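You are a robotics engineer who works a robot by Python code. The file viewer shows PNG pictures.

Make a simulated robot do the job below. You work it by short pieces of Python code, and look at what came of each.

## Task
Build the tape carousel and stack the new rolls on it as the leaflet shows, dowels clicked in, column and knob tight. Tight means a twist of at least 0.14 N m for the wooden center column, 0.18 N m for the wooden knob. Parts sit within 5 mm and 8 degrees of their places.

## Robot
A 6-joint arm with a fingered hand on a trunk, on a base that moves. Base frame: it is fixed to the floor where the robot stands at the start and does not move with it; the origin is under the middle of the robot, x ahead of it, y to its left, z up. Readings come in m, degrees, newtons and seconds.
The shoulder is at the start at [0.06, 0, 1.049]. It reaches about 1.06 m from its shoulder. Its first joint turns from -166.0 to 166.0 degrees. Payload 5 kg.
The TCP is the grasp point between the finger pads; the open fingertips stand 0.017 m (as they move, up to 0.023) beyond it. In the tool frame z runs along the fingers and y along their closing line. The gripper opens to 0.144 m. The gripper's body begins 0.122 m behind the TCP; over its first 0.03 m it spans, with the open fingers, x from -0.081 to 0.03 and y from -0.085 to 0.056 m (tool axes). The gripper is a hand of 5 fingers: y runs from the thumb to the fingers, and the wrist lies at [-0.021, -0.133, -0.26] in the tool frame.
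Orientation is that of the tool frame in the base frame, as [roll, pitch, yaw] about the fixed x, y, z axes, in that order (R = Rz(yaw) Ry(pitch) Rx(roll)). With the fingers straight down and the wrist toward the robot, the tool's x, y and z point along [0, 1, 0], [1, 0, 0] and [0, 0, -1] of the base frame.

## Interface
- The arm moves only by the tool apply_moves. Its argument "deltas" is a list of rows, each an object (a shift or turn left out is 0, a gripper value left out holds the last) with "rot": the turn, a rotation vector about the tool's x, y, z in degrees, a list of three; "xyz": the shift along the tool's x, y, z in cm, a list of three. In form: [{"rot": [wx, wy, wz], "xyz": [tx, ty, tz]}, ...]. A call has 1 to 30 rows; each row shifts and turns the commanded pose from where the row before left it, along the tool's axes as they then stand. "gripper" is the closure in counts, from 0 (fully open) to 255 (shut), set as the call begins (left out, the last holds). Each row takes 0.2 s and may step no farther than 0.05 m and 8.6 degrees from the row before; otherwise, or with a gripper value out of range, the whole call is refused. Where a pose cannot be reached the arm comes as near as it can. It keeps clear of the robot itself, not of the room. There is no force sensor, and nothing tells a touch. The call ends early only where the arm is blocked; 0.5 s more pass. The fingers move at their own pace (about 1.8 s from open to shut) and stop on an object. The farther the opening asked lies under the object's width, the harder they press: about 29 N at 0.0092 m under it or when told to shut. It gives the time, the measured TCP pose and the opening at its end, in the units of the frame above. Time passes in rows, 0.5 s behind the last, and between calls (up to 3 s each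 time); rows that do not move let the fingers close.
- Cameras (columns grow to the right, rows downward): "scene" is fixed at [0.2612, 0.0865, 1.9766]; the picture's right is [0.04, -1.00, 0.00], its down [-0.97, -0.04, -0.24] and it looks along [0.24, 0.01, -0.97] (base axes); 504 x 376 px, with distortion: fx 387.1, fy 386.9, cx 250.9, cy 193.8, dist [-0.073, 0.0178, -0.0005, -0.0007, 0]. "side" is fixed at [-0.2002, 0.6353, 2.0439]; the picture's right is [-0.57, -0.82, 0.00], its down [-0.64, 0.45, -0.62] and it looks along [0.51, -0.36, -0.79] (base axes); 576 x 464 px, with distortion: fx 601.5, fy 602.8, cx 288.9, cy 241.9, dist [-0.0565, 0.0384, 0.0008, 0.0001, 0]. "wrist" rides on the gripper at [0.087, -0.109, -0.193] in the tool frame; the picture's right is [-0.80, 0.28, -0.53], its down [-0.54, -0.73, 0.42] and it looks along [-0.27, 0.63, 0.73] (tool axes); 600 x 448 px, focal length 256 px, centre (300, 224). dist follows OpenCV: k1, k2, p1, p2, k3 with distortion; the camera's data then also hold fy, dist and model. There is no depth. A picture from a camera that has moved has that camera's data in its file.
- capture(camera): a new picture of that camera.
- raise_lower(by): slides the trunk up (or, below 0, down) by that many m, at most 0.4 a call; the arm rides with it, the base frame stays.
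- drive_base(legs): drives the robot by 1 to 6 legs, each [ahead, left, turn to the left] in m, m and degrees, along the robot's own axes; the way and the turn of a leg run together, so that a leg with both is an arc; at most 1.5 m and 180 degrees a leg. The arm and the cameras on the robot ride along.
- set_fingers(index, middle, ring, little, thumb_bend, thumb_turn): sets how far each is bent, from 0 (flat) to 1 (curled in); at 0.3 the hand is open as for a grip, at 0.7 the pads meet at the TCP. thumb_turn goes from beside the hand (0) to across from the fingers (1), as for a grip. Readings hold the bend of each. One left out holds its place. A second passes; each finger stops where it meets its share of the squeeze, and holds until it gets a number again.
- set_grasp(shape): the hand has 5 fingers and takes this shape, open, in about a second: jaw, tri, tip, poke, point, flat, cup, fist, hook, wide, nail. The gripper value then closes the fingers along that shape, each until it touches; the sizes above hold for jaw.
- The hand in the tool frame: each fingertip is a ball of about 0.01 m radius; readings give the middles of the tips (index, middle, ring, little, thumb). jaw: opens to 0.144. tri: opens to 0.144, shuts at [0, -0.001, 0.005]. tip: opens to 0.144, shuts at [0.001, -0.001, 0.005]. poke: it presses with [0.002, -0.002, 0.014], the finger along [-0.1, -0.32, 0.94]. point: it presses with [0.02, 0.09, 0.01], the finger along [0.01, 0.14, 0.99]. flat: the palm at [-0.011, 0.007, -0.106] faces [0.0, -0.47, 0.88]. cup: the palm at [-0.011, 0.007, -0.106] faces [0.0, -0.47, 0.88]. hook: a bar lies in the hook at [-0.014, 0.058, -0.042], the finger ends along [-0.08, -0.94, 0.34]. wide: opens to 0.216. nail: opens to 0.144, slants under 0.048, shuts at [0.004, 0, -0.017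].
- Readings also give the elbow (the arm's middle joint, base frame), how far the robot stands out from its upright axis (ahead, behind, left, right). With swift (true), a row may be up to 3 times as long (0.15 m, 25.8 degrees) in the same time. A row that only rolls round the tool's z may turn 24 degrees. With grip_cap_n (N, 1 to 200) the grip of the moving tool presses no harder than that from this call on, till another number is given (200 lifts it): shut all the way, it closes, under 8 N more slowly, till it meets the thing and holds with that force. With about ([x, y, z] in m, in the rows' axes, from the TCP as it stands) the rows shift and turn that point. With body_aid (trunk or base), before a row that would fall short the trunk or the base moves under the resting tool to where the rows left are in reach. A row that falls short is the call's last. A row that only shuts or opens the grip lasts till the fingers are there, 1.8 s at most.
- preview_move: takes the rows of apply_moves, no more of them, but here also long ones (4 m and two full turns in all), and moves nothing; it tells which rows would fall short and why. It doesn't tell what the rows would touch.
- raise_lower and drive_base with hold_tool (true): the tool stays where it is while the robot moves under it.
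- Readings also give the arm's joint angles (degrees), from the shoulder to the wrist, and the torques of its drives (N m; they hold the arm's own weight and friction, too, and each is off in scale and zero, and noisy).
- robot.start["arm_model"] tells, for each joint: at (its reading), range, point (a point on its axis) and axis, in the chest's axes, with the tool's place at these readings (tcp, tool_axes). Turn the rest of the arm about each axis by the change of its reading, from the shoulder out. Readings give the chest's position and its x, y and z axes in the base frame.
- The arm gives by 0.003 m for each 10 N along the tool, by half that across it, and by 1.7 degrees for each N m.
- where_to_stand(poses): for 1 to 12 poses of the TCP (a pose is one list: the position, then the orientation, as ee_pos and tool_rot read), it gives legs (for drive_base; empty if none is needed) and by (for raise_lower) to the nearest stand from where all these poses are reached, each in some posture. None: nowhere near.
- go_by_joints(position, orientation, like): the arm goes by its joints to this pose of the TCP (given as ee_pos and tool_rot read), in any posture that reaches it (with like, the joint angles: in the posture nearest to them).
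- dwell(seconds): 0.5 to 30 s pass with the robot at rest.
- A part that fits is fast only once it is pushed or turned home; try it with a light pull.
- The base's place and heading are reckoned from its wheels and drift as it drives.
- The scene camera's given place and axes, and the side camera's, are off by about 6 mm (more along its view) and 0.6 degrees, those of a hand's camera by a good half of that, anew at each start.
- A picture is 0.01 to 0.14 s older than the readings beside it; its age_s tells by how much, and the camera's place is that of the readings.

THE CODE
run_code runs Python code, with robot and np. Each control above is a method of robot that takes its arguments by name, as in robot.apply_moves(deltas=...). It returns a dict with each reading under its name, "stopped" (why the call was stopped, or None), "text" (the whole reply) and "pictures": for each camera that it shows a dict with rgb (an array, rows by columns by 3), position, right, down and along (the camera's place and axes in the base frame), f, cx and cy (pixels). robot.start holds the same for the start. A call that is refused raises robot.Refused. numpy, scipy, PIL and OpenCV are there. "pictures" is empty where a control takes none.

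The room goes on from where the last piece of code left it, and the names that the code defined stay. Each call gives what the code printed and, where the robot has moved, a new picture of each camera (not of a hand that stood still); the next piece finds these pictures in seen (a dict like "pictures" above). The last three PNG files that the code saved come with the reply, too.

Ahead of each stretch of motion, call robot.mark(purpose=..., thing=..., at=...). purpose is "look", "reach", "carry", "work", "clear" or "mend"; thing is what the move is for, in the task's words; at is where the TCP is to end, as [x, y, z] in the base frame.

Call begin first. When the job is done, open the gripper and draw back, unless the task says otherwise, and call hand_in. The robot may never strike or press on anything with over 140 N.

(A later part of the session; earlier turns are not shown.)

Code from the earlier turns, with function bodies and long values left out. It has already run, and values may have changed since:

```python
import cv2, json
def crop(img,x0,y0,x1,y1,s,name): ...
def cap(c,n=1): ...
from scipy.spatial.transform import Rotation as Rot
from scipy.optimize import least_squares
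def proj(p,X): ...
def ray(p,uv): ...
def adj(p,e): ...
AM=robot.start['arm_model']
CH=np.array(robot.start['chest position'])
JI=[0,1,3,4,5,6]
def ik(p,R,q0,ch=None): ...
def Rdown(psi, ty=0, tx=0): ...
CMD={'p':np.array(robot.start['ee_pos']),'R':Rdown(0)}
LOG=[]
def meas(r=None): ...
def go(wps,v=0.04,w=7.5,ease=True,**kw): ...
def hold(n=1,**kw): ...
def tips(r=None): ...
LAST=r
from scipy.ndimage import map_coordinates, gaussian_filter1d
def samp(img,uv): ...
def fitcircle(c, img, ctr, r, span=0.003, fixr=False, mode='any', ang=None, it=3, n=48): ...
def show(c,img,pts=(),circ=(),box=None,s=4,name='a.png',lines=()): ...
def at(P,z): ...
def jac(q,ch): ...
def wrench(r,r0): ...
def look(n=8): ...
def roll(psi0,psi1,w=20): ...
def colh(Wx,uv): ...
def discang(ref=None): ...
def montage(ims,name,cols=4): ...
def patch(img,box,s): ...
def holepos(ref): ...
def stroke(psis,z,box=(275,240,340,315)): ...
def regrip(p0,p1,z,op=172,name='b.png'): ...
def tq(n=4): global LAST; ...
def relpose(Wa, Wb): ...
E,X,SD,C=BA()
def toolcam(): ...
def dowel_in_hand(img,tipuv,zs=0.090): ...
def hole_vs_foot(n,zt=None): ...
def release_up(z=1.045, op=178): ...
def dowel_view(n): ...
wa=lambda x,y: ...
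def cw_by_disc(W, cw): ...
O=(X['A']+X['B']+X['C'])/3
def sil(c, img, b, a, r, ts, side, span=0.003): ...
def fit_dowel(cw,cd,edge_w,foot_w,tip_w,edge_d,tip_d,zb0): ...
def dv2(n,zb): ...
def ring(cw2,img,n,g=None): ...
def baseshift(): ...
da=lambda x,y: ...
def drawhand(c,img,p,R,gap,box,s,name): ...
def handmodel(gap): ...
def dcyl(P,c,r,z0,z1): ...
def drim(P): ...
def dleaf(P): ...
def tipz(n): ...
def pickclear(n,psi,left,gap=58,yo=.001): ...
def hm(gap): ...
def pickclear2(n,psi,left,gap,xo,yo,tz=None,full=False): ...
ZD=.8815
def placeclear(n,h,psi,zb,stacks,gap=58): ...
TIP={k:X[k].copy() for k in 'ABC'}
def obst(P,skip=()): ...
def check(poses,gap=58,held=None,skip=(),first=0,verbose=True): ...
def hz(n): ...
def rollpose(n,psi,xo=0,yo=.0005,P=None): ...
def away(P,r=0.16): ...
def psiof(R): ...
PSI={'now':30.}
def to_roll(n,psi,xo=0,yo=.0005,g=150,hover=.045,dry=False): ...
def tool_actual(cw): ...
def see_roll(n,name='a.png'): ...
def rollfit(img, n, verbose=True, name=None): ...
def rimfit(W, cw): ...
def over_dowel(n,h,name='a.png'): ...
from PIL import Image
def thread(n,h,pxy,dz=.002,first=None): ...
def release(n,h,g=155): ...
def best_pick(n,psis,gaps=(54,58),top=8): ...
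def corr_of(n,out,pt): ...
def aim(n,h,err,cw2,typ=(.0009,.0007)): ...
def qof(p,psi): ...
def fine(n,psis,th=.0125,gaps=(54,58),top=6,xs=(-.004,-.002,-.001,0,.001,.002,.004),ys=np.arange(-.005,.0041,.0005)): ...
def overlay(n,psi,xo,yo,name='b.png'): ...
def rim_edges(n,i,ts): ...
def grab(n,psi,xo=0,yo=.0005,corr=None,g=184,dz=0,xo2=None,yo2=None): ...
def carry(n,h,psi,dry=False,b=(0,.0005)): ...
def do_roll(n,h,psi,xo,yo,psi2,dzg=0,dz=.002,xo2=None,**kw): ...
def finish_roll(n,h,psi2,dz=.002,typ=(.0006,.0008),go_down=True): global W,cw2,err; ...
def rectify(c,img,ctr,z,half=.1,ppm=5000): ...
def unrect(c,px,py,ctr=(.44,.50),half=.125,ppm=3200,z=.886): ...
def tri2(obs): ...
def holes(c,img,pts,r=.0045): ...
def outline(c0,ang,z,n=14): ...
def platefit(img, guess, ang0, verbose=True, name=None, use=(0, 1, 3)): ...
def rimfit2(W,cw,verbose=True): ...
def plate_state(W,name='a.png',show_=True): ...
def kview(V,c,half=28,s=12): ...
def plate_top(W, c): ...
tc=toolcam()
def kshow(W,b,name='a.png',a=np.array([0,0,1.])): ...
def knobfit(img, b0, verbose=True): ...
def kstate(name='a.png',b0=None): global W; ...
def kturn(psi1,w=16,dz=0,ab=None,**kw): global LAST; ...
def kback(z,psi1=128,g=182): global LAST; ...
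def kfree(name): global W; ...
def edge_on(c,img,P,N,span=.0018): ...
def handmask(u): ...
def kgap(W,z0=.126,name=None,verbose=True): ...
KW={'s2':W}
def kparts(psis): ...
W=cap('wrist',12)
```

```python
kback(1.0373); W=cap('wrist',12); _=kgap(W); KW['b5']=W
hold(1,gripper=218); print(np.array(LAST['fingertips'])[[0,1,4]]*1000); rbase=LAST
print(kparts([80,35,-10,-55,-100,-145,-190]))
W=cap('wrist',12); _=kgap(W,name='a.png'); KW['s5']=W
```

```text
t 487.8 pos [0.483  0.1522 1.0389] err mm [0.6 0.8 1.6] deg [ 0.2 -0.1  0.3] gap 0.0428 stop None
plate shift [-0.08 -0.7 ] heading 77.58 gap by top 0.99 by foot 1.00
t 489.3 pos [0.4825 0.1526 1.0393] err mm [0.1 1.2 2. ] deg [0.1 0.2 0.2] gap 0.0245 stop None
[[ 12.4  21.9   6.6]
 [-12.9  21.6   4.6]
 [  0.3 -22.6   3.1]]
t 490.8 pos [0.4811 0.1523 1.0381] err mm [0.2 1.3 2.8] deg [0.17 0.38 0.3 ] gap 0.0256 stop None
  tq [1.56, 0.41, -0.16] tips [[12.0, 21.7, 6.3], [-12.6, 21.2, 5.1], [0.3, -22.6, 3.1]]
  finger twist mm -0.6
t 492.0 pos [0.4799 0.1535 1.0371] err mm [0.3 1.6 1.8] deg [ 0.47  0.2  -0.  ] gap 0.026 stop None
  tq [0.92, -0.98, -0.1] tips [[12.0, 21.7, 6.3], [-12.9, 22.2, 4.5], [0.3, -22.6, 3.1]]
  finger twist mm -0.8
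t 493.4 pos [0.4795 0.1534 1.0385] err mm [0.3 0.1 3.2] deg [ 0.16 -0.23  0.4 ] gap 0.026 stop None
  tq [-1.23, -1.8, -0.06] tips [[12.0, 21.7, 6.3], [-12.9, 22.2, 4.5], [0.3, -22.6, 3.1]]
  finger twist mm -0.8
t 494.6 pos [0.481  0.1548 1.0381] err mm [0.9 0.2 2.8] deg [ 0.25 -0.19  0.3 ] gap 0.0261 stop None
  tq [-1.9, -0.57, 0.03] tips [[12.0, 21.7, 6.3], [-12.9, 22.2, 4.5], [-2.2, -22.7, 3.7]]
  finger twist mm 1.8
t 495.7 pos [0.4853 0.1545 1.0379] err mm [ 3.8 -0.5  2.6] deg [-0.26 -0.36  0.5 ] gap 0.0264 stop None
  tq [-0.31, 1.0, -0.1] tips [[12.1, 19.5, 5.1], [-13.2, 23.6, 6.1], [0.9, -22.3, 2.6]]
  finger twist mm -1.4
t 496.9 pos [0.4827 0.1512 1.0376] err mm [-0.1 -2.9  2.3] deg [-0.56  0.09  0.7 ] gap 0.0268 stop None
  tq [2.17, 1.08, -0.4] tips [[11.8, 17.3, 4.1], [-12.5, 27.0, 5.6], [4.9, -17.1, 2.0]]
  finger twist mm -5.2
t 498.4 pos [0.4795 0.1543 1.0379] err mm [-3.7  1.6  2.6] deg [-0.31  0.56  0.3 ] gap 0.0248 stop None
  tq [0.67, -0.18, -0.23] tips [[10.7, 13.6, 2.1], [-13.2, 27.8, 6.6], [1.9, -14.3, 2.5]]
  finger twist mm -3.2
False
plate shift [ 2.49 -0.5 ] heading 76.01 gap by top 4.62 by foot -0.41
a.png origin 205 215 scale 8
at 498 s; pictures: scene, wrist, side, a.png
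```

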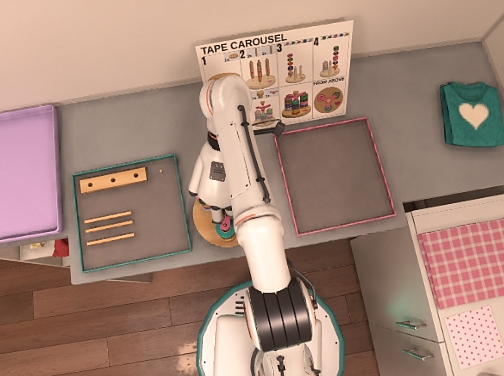

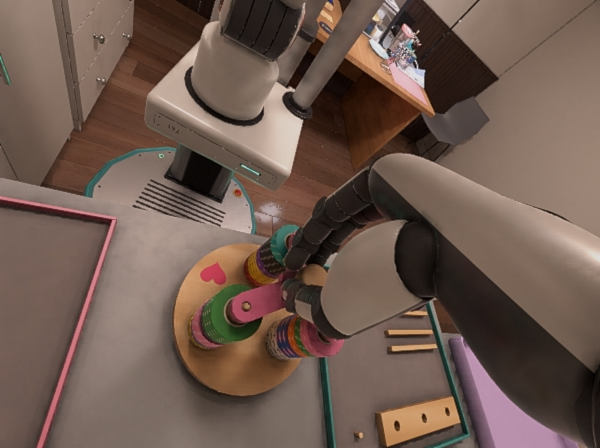

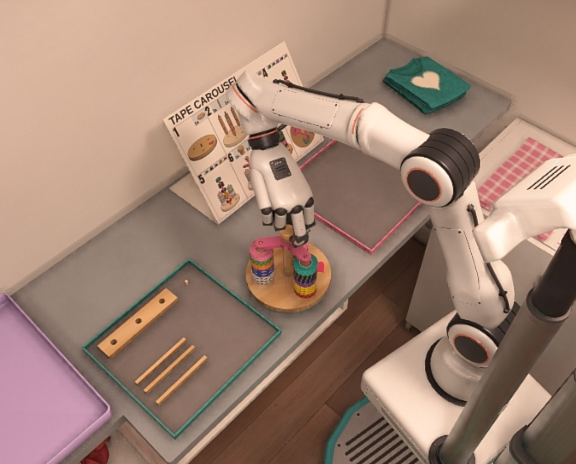

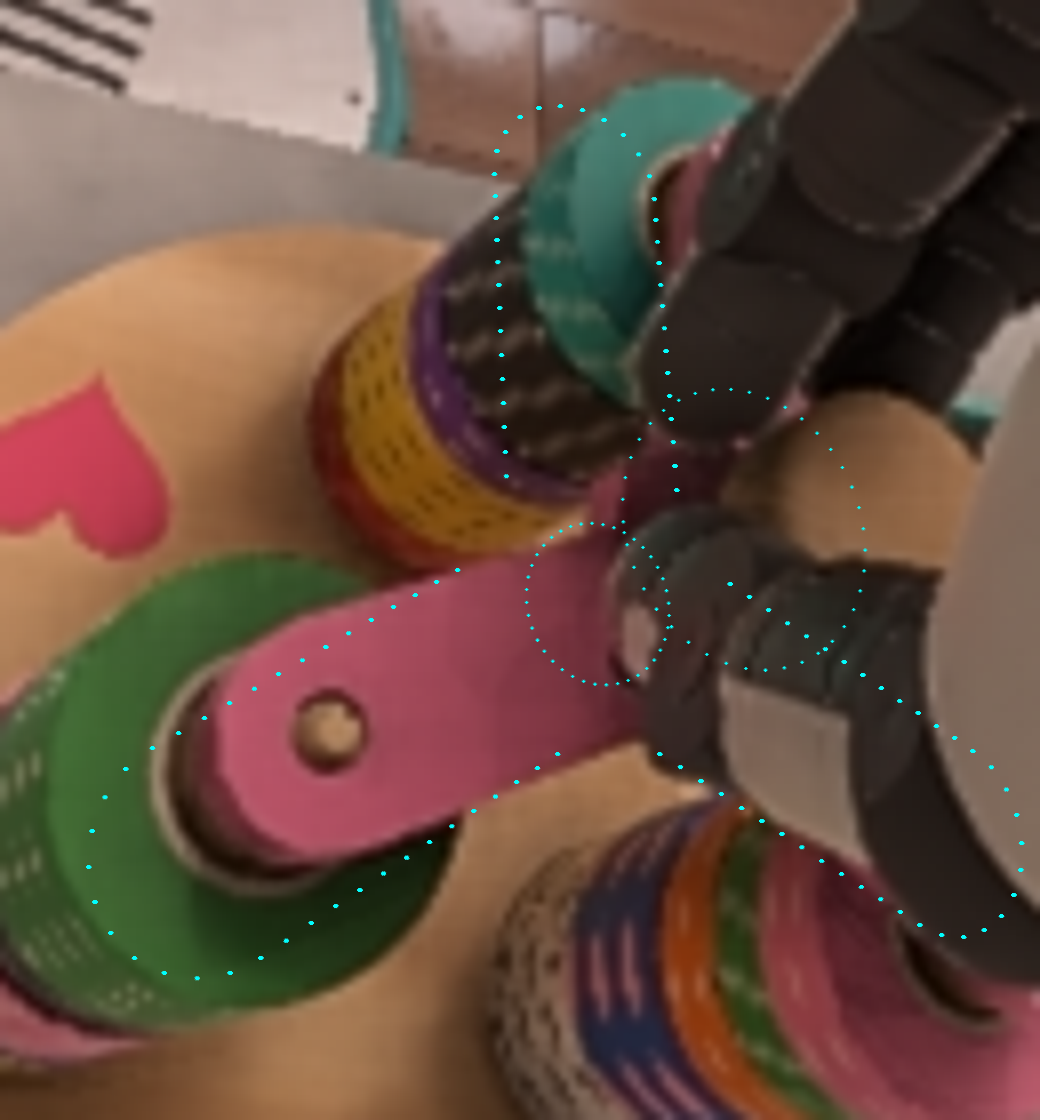

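```python
Sd2=cap('side',16); Sc2=cap('scene',16); cs=adj(Sd2,E[1]); cc=adj(Sc2,E[0]); W=cap('wrist',16); cw=adj(W,E[2]); tips()
a=rectify(cs,Sd2['rgb'],O,ZD,.14,2500); b=rectify(cc,Sc2['rgb'],O,ZD,.14,2500); c_=rectify(cw,W['rgb'],O,ZD,.14,2500); d_=rectify(adj(KW['s4'],E[2]),KW['s4']['rgb'],O,ZD,.14,2500)
for im in (a,b,c_,d_): cv2.circle(im,(350,350),250,(0,255,255),1)
Image.fromarray(np.vstack([np.hstack([a,b]),np.hstack([c_,d_])])).save('a.png')
crop(W['rgb'],160,190,380,410,5,'b.png'); crop(Sd2['rgb'],230,190,350,320,8,'c.png')
```

```text
tips
[[  10.7   13.6    2.1]
 [ -13.2   27.8    6.6]
 [ -35.    -6.1  -92.5]
 [ -50.9   -7.1 -100. ]
 [   1.9  -14.3    2.5]]
bend
[0.7, 0.59, 1.0, 1.0, 0.63, 1.0]
q
[-15.3, 22.3, 0.0, 82.1, -39.7, 141.8, 150.4]
tq
[1.07, -23.72, 0.27, -16.32, 0.67, -0.18, -0.23]
chest
[-0.0008, 0.0005, 1.0476]
at 498 s; pictures: a.png, b.png, c.png
```

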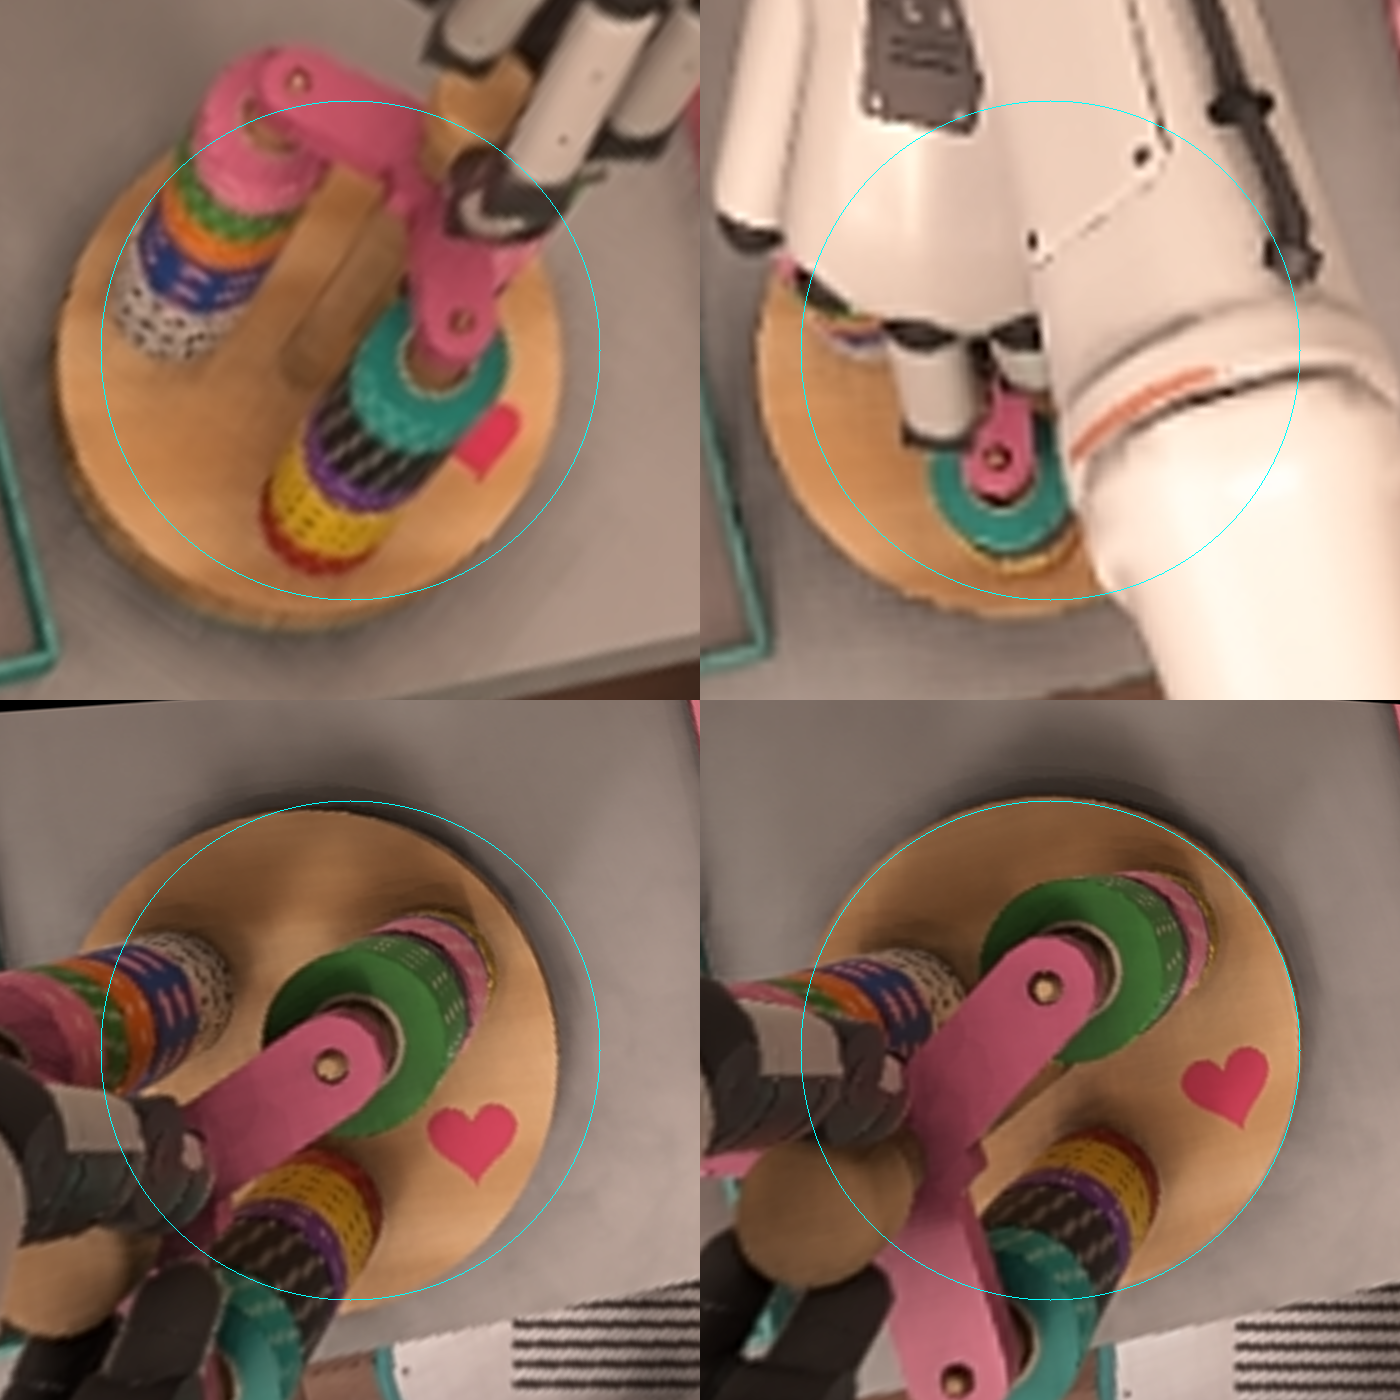

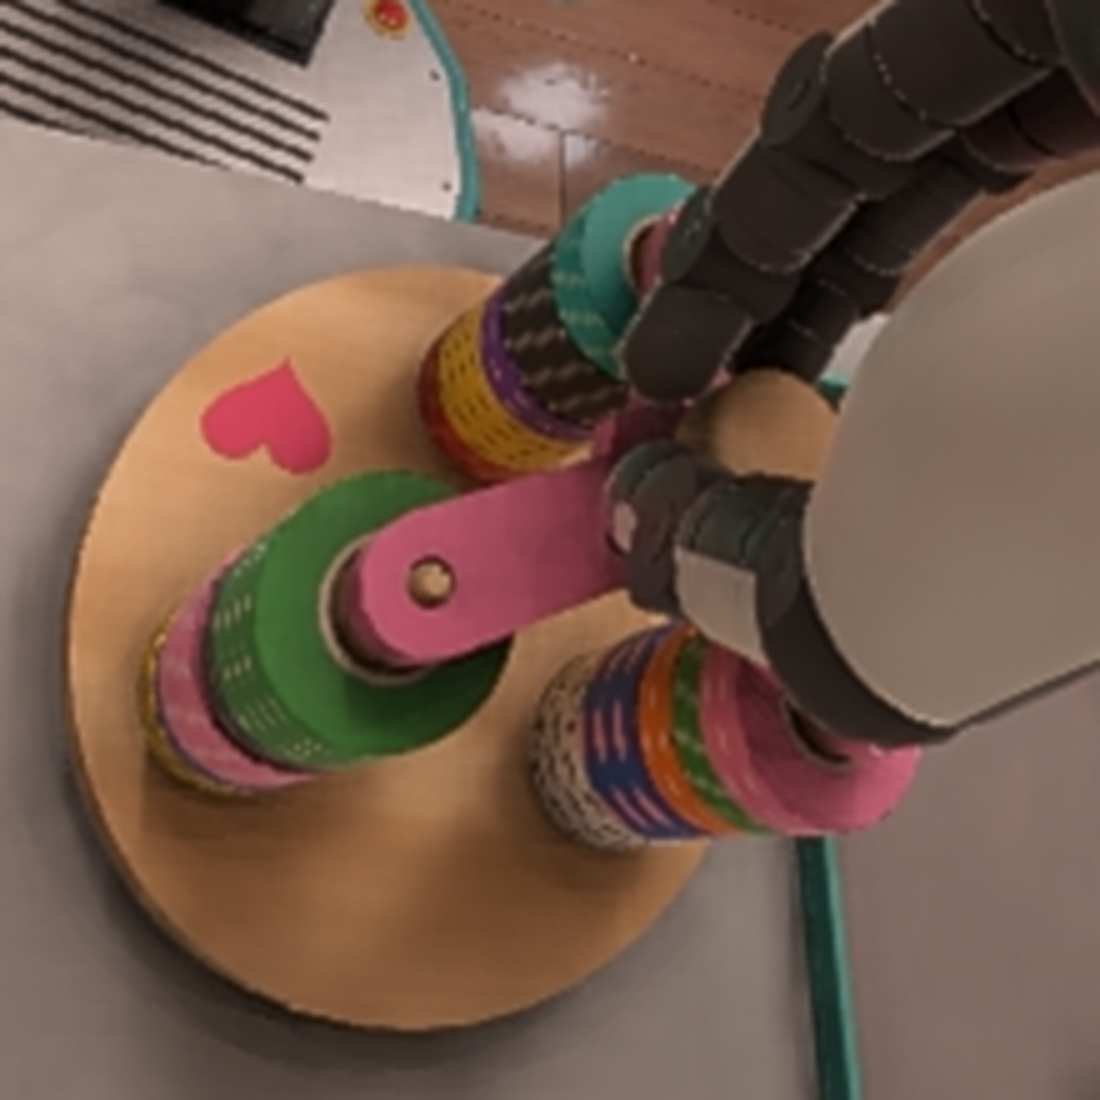

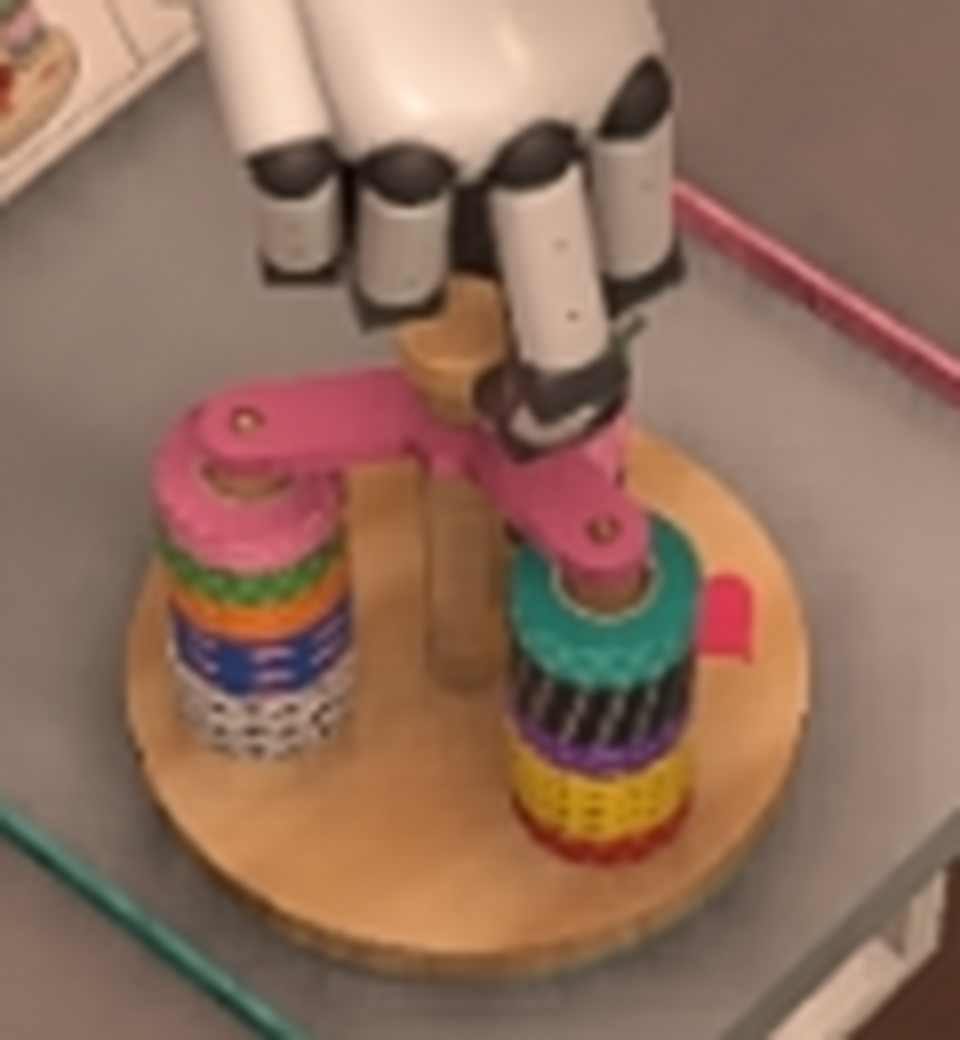

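```python
def L(t): return min(LOG,key=lambda l:abs(l['time_s']-t))
print('dowel press'); 
for t in (107.5,108.6,109.4): wrench(L(t),L(106.1))
print('column'); wrench(L(87.0),L(90.2)); 
# gravity model fitted to free-space readings
free=[l for l in LOG if np.linalg.norm(np.array(l['ee_pos'])-l['cp'])<.0032 and not(17<l['time_s']<88) and not(106.5<l['time_s']<178) and l['time_s']<435]
def regress(l):
    q=l['joint angles']; ch=np.array(l['chest position']); R=np.eye(3); t=np.zeros(3); ax=[];pt_=[];Rs=[]
    for i in JI:
        a=np.array(AM['axis'][i]); a=a/np.linalg.norm(a); p=np.array(AM['point'][i]); ax.append(R@a); pt_.append(R@p+t)
        Ri=Rot.from_rotvec(a*np.radians(q[i]-AM['at'][i])).as_matrix(); t=R@(p-Ri@p)+t; R=R@Ri; Rs.append((R.copy(),t.copy()))
    Y=np.zeros((6,6,4)); g=np.array([0,0,9.81])
    for j in range(6):
        for k in range(j,6):
            Rk,tk=Rs[k]; Y[j,k,:3]=np.cross(g,ax[j])@Rk; Y[j,k,3]=np.cross(tk-pt_[j],g)@ax[j]
    return Y
Ys=np.array([regress(l) for l in free]); Ts=np.array([np.array(l['joint torques'])[JI] for l in free]); co=[]
for j in range(6):
    A=np.c_[Ys[:,j].reshape(len(free),-1),np.ones(len(free))]; x_=np.linalg.lstsq(A,Ts[:,j],rcond=3e-3)[0]; co.append(x_); print(j,len(free),'rms',np.std(A@x_-Ts[:,j]).round(3))
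def resid(l):
    Y=regress(l); return np.array(l['joint torques'])[JI]-np.array([np.r_[Y[j].ravel(),1]@co[j] for j in range(6)])
def wr(l):
    J=jac(l['joint angles'],np.array(l['chest position'])); d=resid(l); sg=np.array([.5,.7,.5,.25,.2,.07]); pr=np.array([15,15,15,.15,.15,1.])
    A=np.r_[J.T/sg[:,None],np.diag(1/pr)]; w=np.linalg.lstsq(A,np.r_[d/sg,np.zeros(6)],rcond=None)[0]; C_=np.linalg.inv(A.T@A); Rr=meas(l)[1]
    print(l['time_s'],'res',np.round(d,2),'F tool',np.round(Rr.T@w[:3],1),'twist cw %.2f +- %.2f'%(-w[5],C_[5,5]**.5))
for t in (83.4,84.8,85.9,87.0,90.2): wr(L(t))
print()
for l in LOG:
    if l['time_s']>474: wr(l)
```

```text
dowel press
dtau [-0.15  1.13  3.25 -0.2   0.24 -0.1 ] hand exerts [-1.26 -0.41 -4.89  0.1  -0.5  -0.09]
dtau [ 0.41  3.54  3.81 -0.33  0.35 -0.2 ] hand exerts [ 1.28 -0.32 -8.31  0.07 -0.15  0.06]
dtau [-0.09  6.52  8.1  -0.69  0.6  -0.33] hand exerts [  1.69   0.62 -17.07   0.05  -0.65  -0.08]
column
dtau [ 1.76  1.57 -0.1  -0.29 -0.82  0.4 ] hand exerts [ 4.34 -1.25 -4.52  0.23 -0.01 -0.33]
0 116 rms 0.345
1 116 rms 0.439
2 116 rms 0.358
3 116 rms 0.082
4 116 rms 0.1
5 116 rms 0.046
83.4 res [-0.89  0.93  1.01  0.16  0.27  0.07] F tool [1.6 1.1 2.5] twist cw 0.01 +- 0.14
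84.8 res [-0.33  1.1   0.56  0.34  0.01  0.01] F tool [ 0.9 -0.3  2. ] twist cw 0.01 +- 0.12
85.9 res [ 0.69  1.63  0.43  0.45 -0.19  0.2 ] F tool [1.9 0.6 3.9] twist cw 0.21 +- 0.11
87.0 res [ 1.66  1.25 -0.3  -0.35 -0.78  0.36] F tool [ 4.3 -0.2  3.6] twist cw 0.29 +- 0.11
90.2 res [-0.1  -0.21 -0.19 -0.07  0.04 -0.05] F tool [-0.2  0.1 -0.8] twist cw -0.05 +- 0.11

476.5 res [-0.73  0.66  0.72  0.14  0.78  0.17] F tool [ 1.6 -2.1  0.4] twist cw 0.16 +- 0.13
478.4 res [-1.58  0.65 -0.03  0.47 -0.15  0.12] F tool [ 1.6 -2.6  1.3] twist cw 0.11 +- 0.11
480.1 res [-0.01  0.69 -0.85 -0.02 -0.3   0.  ] F tool [ 1.  -2.5  0.8] twist cw 0.04 +- 0.12
481.8 res [ 0.74 -0.39 -0.6  -0.44 -0.33  0.01] F tool [ 1.  -1.7 -1. ] twist cw -0.03 +- 0.15
489.3 res [ 0.43 -0.62 -0.46 -0.4  -0.5  -0.01] F tool [-0.3 -1.8 -0.3] twist cw 0.02 +- 0.14
490.8 res [-0.29  1.77  1.73 -0.58 -0.27 -0.08] F tool [0.1 0.2 4.3] twist cw -0.05 +- 0.12
492.0 res [-0.78  1.59  0.92 -0.06  0.43 -0.01] F tool [1.3 0.5 2.4] twist cw -0.08 +- 0.13
493.4 res [-1.17  0.37 -0.35  0.23 -0.11  0.03] F tool [ 1.8 -0.8 -0. ] twist cw -0.04 +- 0.12
494.6 res [ 0.05  1.04 -0.22  0.48  0.09  0.11] F tool [ 0.9 -0.7  1.2] twist cw 0.17 +- 0.11
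495.7 res [-0.99  0.36  0.4   1.47  1.11 -0.01] F tool [-3.8 -2.   0.5] twist cw 0.33 +- 0.11
496.9 res [-4.02  0.67 -1.36  2.69  0.65 -0.31] F tool [-7.2 -8.9  2.8] twist cw 0.26 +- 0.12
498.4 res [ 1.35  0.07 -3.33 -0.17 -1.66 -0.15] F tool [ -3.2 -10.1   0.2] twist cw 0.25 +- 0.15
at 498 s; pictures: none, as the robot has not moved
```

```python
rA=LAST
robot.mark(purpose='mend',thing='wooden knob',at=CMD['p'].tolist())
hold(1,gripper=150); rB=LAST; wrench(rA,rB); wr(rB); print(np.array(LAST['fingertips'])[[0,1,4]]*1000)
W=cap('wrist',16); cw=adj(W,E[2]); KW['free']=W
def discfind(W,guess):
    cw=adj(W,E[2]); th=np.arange(0,360,2.); P=at(guess,ZD)+.1*np.c_[np.cos(np.radians(th)),np.sin(np.radians(th)),0*th]; u=proj(cw,P)
    ok=((u[:,0]<243)|(u[:,1]>362)&(u[:,0]<300))&(u[:,1]<444)&(u[:,0]>3)
    ctr,r,res,k=fitcircle(cw,W['rgb'],at(guess,ZD),.1003,span=.005,ang=th[ok],it=4); print('disc',ctr,np.round((ctr-O0)[:2]*1000,1),round(r*1000,2),round(res,2),ok.mean()*360); return ctr,r
O0=O.copy(); ctr,r=discfind(W,O0+[-.005,.017,0])
_=show(cw,W['rgb'],circ=[(ctr,.1003),(at(ctr,ZD+.156),.0168),(at(ctr,ZD+.1235),.0106)]+[(p,1e-5) for p in outline(ctr.copy(),65.5,ZD+.1235)],box=(160,200,370,410),s=5,name='a.png')
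```

```text
t 500.0 pos [0.4836 0.1548 1.0374] err mm [0.4 2.1 2.1] deg [ 0.  -0.   0.2] gap 0.0591 stop None
dtau [ 1.62  0.81 -3.75 -0.12 -1.67 -0.2 ] hand exerts [11.43  1.5  -0.57  0.13  0.17 -0.28]
500.0 res [-0.27 -0.93  0.35 -0.06 -0.01  0.04] F tool [ 0.6  0.9 -0.8] twist cw -0.07 +- 0.15
[[ 12.7  39.2   5.4]
 [-12.7  40.    5.1]
 [ -0.2 -39.7   3.5]]
disc [0.4761 0.1698 0.8815] [-5.2 16.8] 100.15 0.13 212.0
a.png origin 160 200 scale 5
at 500 s; pictures: scene, wrist, side, a.png
```

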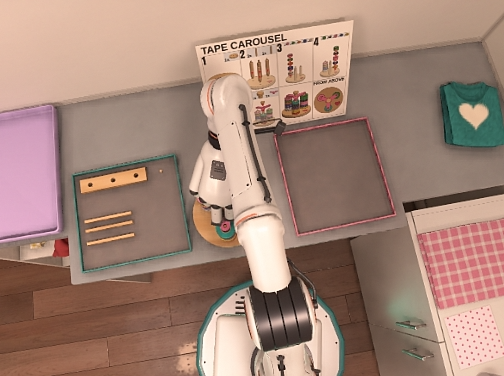

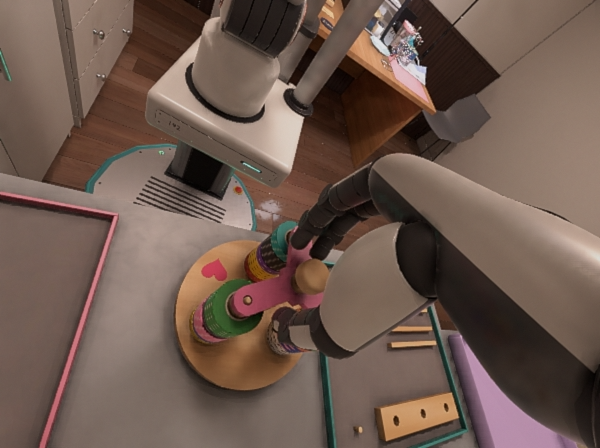

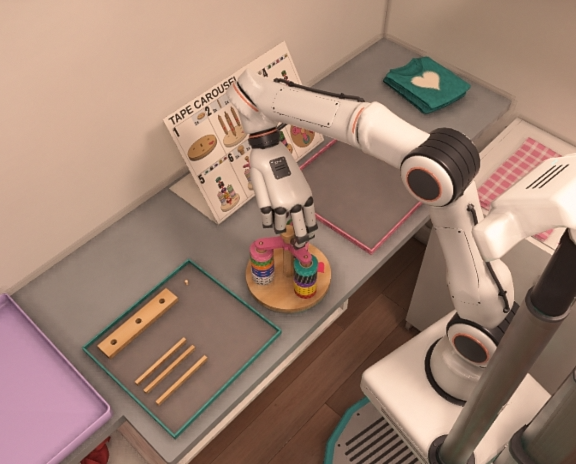

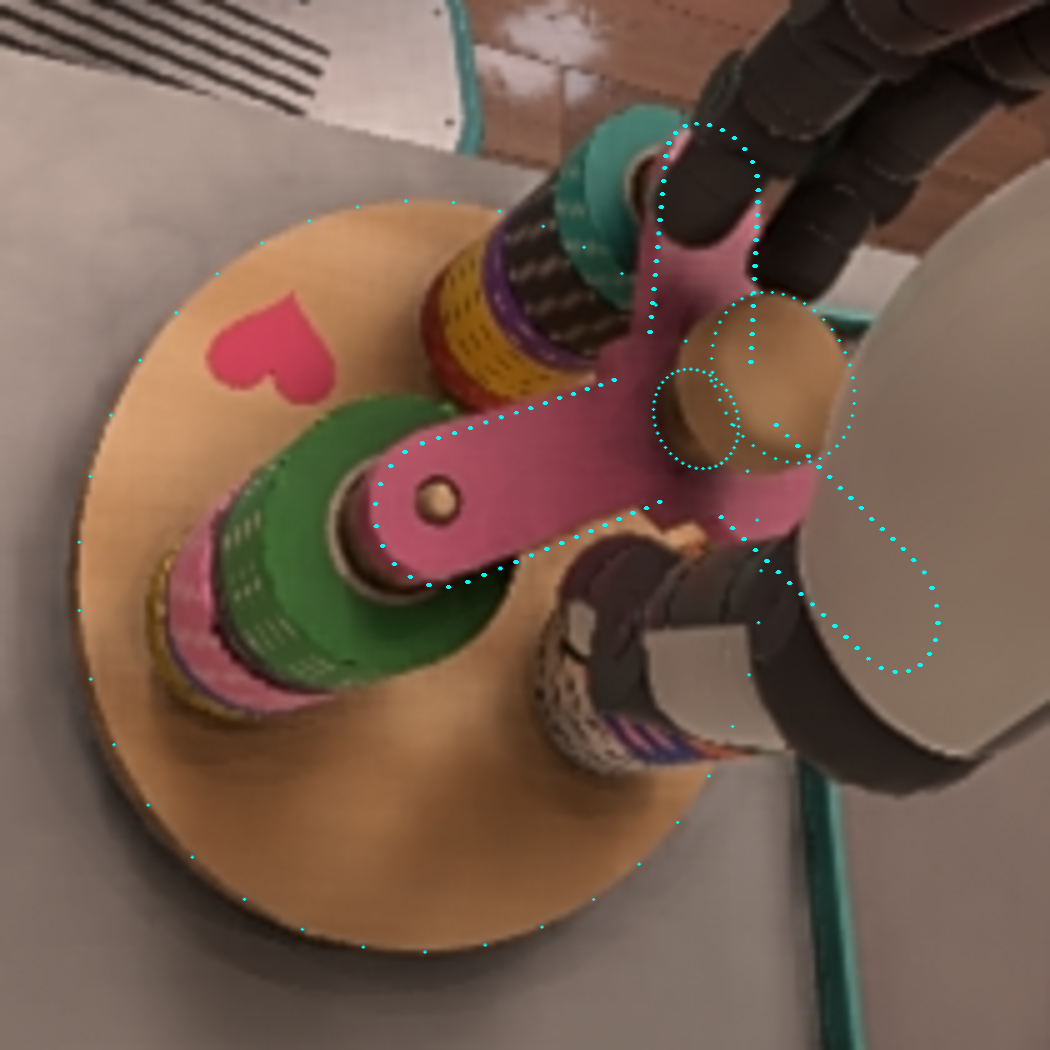

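```python
from scipy.ndimage import gaussian_filter
def grain(V,ctr,z):
    c=adj(V,E[2]); t,rr,res,ok=fitcircle(c,V['rgb'],at(ctr,z),.0168,span=.003,fixr=True,ang=np.degrees(np.arctan2(*(at(ctr,z)-c['position'])[[1,0]]))+np.arange(-75,76,4.))
    im=rectify(c,V['rgb'].astype(np.float32),t,z,.02,10000).astype(float); g=np.log(im[...,0]+im[...,1]+1); yy,xx=np.mgrid[:400,:400]; m=(np.hypot(xx-200,yy-200)<140).astype(float)
    hp_=(gaussian_filter(g,4)-gaussian_filter(g*m,25)/np.maximum(gaussian_filter(m,25),1e-3))*m
    return np.hstack([np.clip(im*1.4,0,255).astype(np.uint8),np.dstack([np.clip(128+hp_*5000,0,255).astype(np.uint8)]*3)])
W=cap('wrist',60); KW['free']=W
G=[grain(KW['b3'],O0,ZD+.1585),grain(KW['b4'],O0,ZD+.1575),grain(KW['b5'],O0,ZD+.157),grain(KW['s4'],O0,ZD+.157),grain(KW['s3'],O0,ZD+.1575),grain(W,ctr,ZD+.156)]
Image.fromarray(np.vstack([np.hstack(G[:2]),np.hstack(G[2:4]),np.hstack(G[4:])])).save('g.png')
```

```text
at 500 s; pictures: g.png
```

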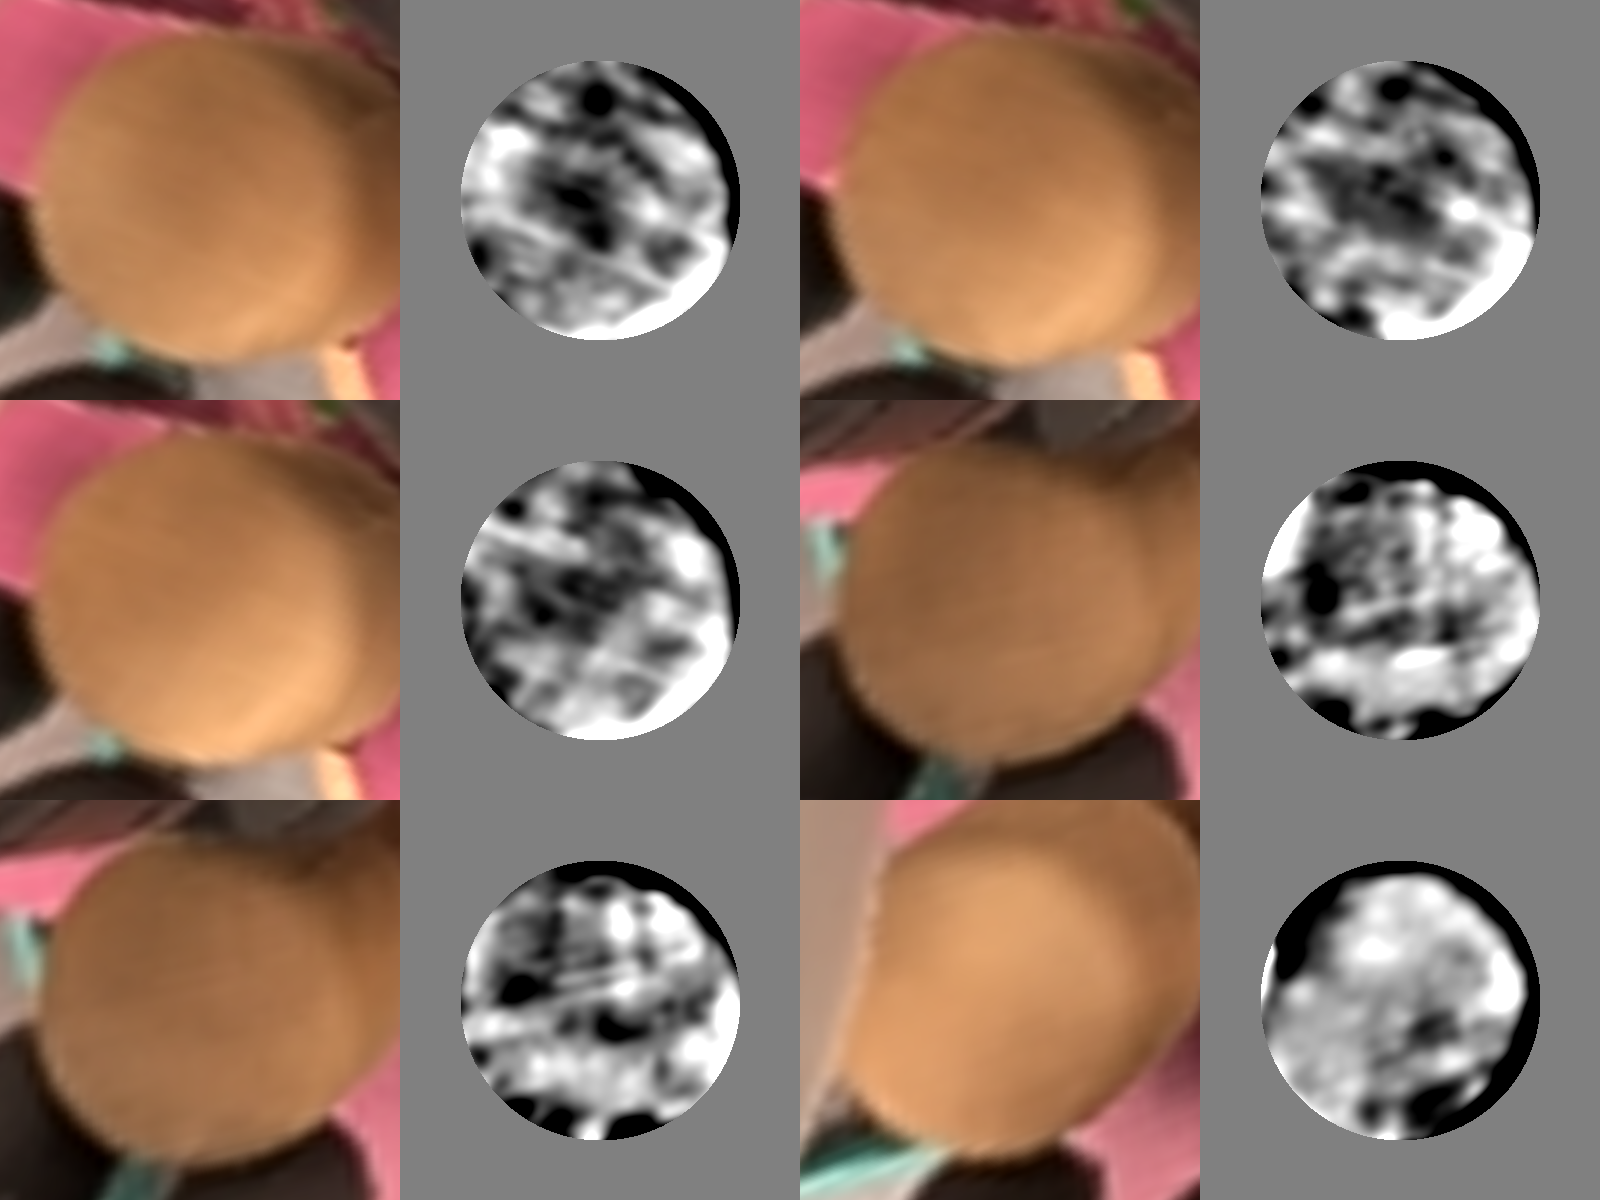

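```python
def tqs(n):
    global LAST
    T=[];F=[]
    for i in range(n):
        r=robot.dwell(seconds=0.5); T.append(r['joint torques']); F.append(r['fingertips'])
    r=dict(r); r['raw']=np.array(T); r['joint torques']=np.mean(T,0).tolist(); r['tipsraw']=np.array(F); LAST=r; return r
r=tqs(6); print(r['raw'][:,JI]); print('sd',r['raw'].std(0,ddof=1)[JI]); print(r['tipsraw'][:,[0,1,4]].reshape(6,-1)*1000)
sd=r['raw'].std(0,ddof=1)[JI]
for psi in (120,90,60,30,0,-30,-60,-90,-120,-150,-180):
    q,e=ik(at(ctr,1.038),Rdown(psi),[-20,20,0,100,0,60,-psi*1.2-30]); J=jac(q,CH); Ji=np.linalg.inv(J.T)
    print(psi,'twist row',np.round(Ji[5],2),'sigma',round(float(np.linalg.norm(Ji[5]*np.array([.345,.44,.36,.082,.1,.046]))),3))
```

```text
[[ -0.09 -23.27 -13.14   0.78   1.56  -0.06]
 [ -0.44 -23.94 -13.13   0.82   1.58  -0.12]
 [ -0.35 -23.76 -13.2    0.84   1.55  -0.07]
 [ -0.2  -24.04 -13.14   0.82   1.54  -0.07]
 [ -0.24 -23.82 -13.22   0.77   1.52  -0.1 ]
 [ -0.39 -23.63 -12.44   0.8    1.54  -0.07]]
sd [0.1316 0.2719 0.2986 0.0266 0.0204 0.0232]
[[ 12.7  39.2   5.4 -12.7  40.    5.1  -0.2 -40.8   4.7]
 [ 12.7  39.2   5.4 -12.7  40.    5.1  -0.2 -40.8   4.7]
 [ 12.7  39.2   5.4 -12.7  40.    5.1  -0.2 -40.8   4.7]
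 [ 12.7  39.2   5.4 -12.7  40.    5.1  -0.2 -40.8   4.7]
 [ 12.7  39.2   5.4 -12.7  40.    5.1  -0.2 -40.8   4.7]
 [ 12.7  39.2   5.4 -12.7  40.    5.1  -0.2 -40.8   4.7]]
120 twist row [-0.14  0.32 -0.4  -0.6   0.73 -0.99] sigma 0.227
90 twist row [-0.02  0.37 -0.41 -0.4   0.77 -1.02] sigma 0.239
60 twist row [ 0.17  0.34 -0.32  0.04  0.78 -1.36] sigma 0.223
30 twist row [ 0.38  0.17 -0.13  1.21  0.37 -2.28] sigma 0.218
0 twist row [ 0.4  -0.13  0.11  1.16 -0.65 -1.69] sigma 0.208
-30 twist row [ 0.2  -0.33  0.3   0.38 -0.85 -0.74] sigma 0.217
-60 twist row [-0.   -0.37  0.4   0.12 -0.77 -0.41] sigma 0.233
-90 twist row [-0.13 -0.33  0.4   0.04 -0.69 -0.31] sigma 0.22
-120 twist row [-0.2  -0.23  0.31 -0.05 -0.56 -0.35] sigma 0.175
-150 twist row [-0.23 -0.09  0.13 -0.37 -0.17 -0.67] sigma 0.109
-180 twist row [-0.23  0.07 -0.1  -0.77  0.4  -1.09] sigma 0.129
at 503 s; pictures: scene, wrist, side
```

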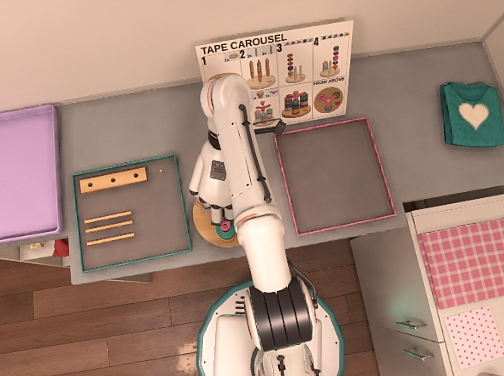

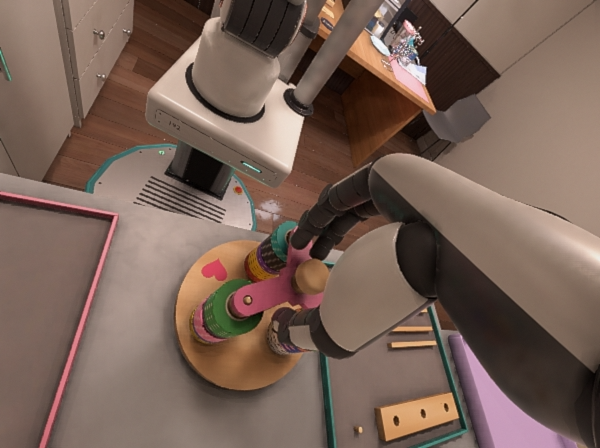

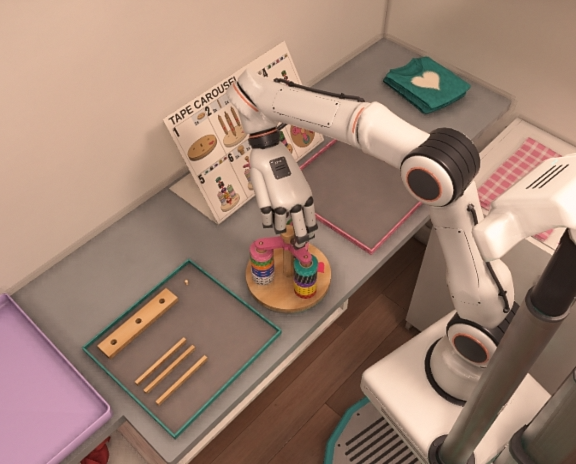

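```python
O=at(ctr,ZD); PIV=O[:2].copy()
th_=np.radians(-12); Rz_=np.array([[np.cos(th_),-np.sin(th_),0],[np.sin(th_),np.cos(th_),0],[0,0,1]])
XO={k:X[k].copy() for k in 'ABC'}
for k in 'ABC': X[k]=O+Rz_@(XO[k]-O0); TIP[k]=X[k].copy()
def kin(W,g=(0,.002)):
    top,rt,rs,ok=fitcircle(tc,W['rgb'],np.array([g[0],g[1],0.0005]),.0168,span=.004,fixr=True,ang=np.arange(50,200,4.),it=5); return top,rs
psi=-135; R=Rdown(psi); p=at(O-[.0003,.0008,0],1.0365)-R@[.003,.002,0]
robot.mark(purpose='mend',thing='wooden knob',at=p.tolist())
pm=at(O,1.037)-Rdown(-180)@[0,.002,0]
go([(pm,Rdown(-180),.008),(p,R,.008)]); PSI['now']=psi
W=cap('wrist',16); top,rs=kin(W,(.003,.002)); print('knob in hand',top*1000,rs); ctr2,r=discfind(W,O)
_=show(tc,W['rgb'],circ=[(top,.0168),(top+[0,0,.0325],.0106)],box=(245,230,345,335),s=9,name='a.png'); wr(LAST)
```

```text
t 505.6 pos [0.4757 0.1735 1.0386] err mm [0.6 0.9 2.1] deg [0.07 0.21 0.2 ] gap 0.0592 stop None
knob in hand [2.7044 3.1328 0.5   ] 0.1716987128188036
disc [0.4787 0.1707 0.8815] [-2.6 17.7] 98.39 0.5 224.0
a.png origin 245 230 scale 9
505.6 res [ 0.07  0.54 -0.4  -0.12  0.16  0.03] F tool [ 0.  -0.3 -0.1] twist cw 0.07 +- 0.12
at 506 s; pictures: scene, wrist, side, a.png
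```

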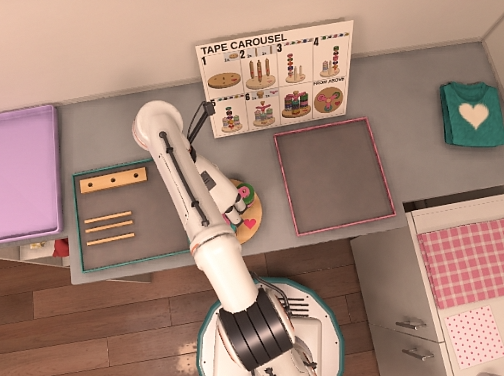

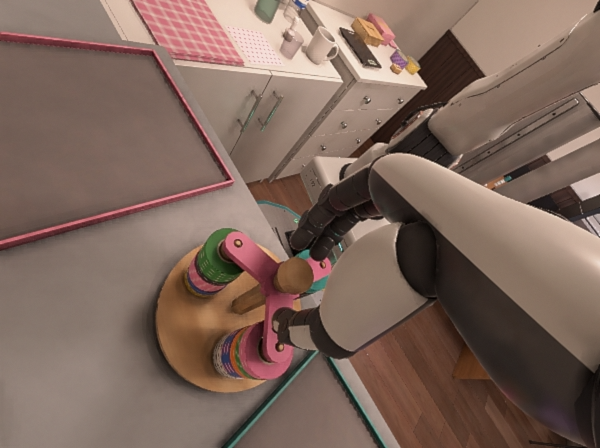

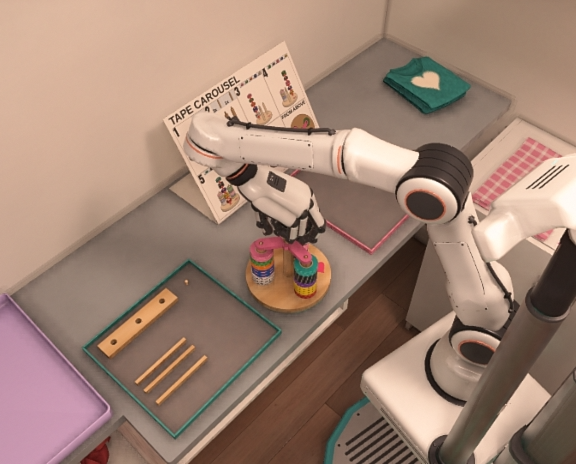

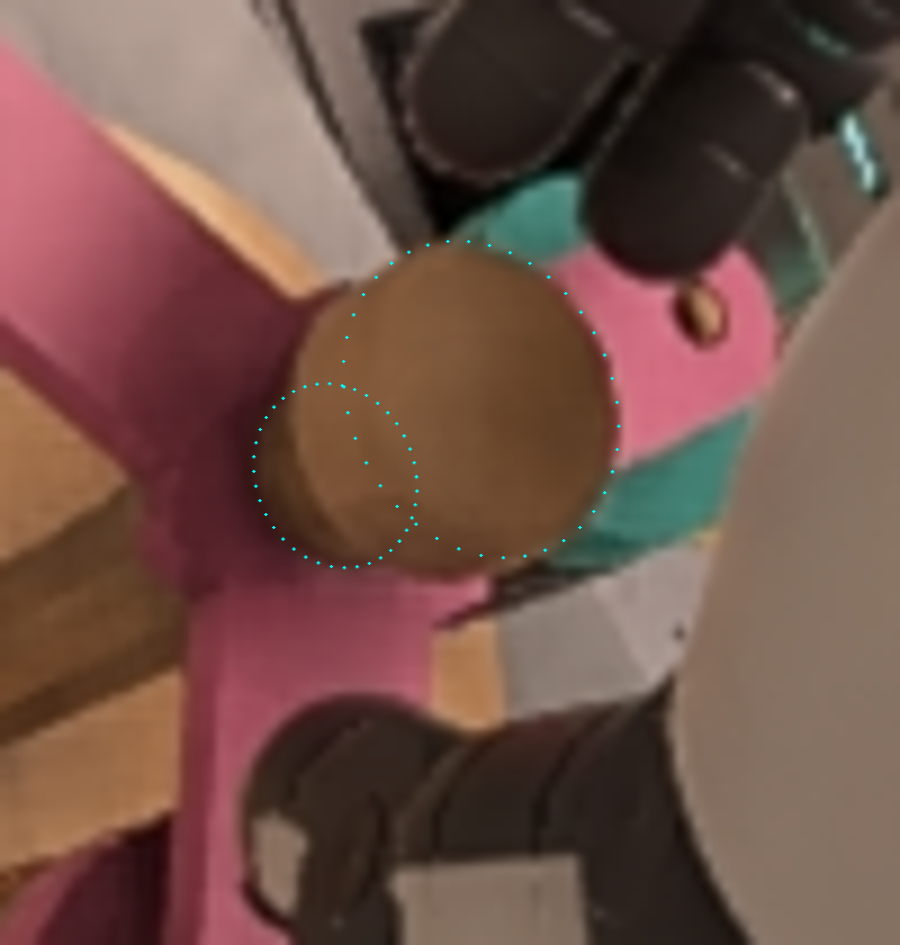

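```python
rO=tqs(3); res0=resid(rO)
def twist(l,res0,kn=(0,.002)):
    J=jac(l['joint angles'],np.array(l['chest position'])); d=resid(l)-res0; sg=np.array([.3,.35,.35,.05,.06,.03]); pr=np.array([15,15,15,.25,.25,1.])
    A=np.r_[J.T/sg[:,None],np.diag(1/pr)]; w=np.linalg.lstsq(A,np.r_[d/sg,np.zeros(6)],rcond=None)[0]; C_=np.linalg.inv(A.T@A); Rr=meas(l)[1]; F=Rr.T@w[:3]; M=Rr.T@w[3:]
    tw=M[2]-(kn[0]*F[1]-kn[1]*F[0]); print('   d',np.round(d,2),'F tool',np.round(F,1),'Mxy',np.round(M[:2],2),'twist on knob %.2f +- %.2f'%(tw,C_[5,5]**.5)); return tw,F
def look(g=(0,.002),name=None,l=None):
    global W
    W=cap('wrist',8); top,rs=kin(W,g); pt,Rt=tool_actual(adj(W,E[2])); print('   knob in hand',np.round(top[:2]*1000,1),'world shift',np.round((pt+Rt@top-O)[:2]*1000,1),'arm defl tool',np.round(CMD['R'].T@(meas()[0]-CMD['p'])*1000,1))
    if name: _=show(tc,W['rgb'],circ=[(top,.0168)],box=(245,230,345,335),s=9,name=name)
    return top,twist(l or LAST,res0,top)
robot.mark(purpose='work',thing='wooden knob',at=CMD['p'].tolist())
hold(1,gripper=220); print(np.array(LAST['fingertips'])[[0,1,4]]*1000); top,_=look((.003,.003))
kturn(-145,w=16,ab=np.array([0,.013,0])); top,_=look(top[:2],'a.png')
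```

```text
t 508.6 pos [0.4753 0.1743 1.0377] err mm [0.2 1.7 1.2] deg [-0.07  0.35  0.  ] gap 0.0266 stop None
[[ 12.8  23.8   5.8]
 [-13.3  20.3   5. ]
 [  0.4 -22.9   2.7]]
   knob in hand [2.3 2.4] world shift [-0.6  0.6] arm defl tool [-1.  -1.4 -1.2]
   d [-0.15  0.14 -1.67 -0.18 -0.36 -0.07] F tool [ 1.  -3.2 -1.3] Mxy [-0.27 -0.08] twist on knob -0.03 +- 0.08
t 509.6 pos [0.4747 0.1721 1.038 ] err mm [-1.8  1.3  1.5] deg [-0.21  0.47  0.4 ] gap 0.0242 stop None
  tq [-0.4, -0.11, 0.04] tips [[13.4, 21.6, 6.5], [-12.9, 20.8, 4.4], [-3.3, -23.2, 3.3]]
   knob in hand [1.2 2. ] world shift [-0.2 -0.7] arm defl tool [-2.1  0.8 -1.5]
a.png origin 245 230 scale 9
   d [ 0.45 -1.04 -1.59  0.15 -0.62  0.11] F tool [ 1.2 -5.3 -0.1] Mxy [ 0.39 -0.18] twist on knob 0.31 +- 0.08
at 510 s; pictures: scene, wrist, side, a.png
```

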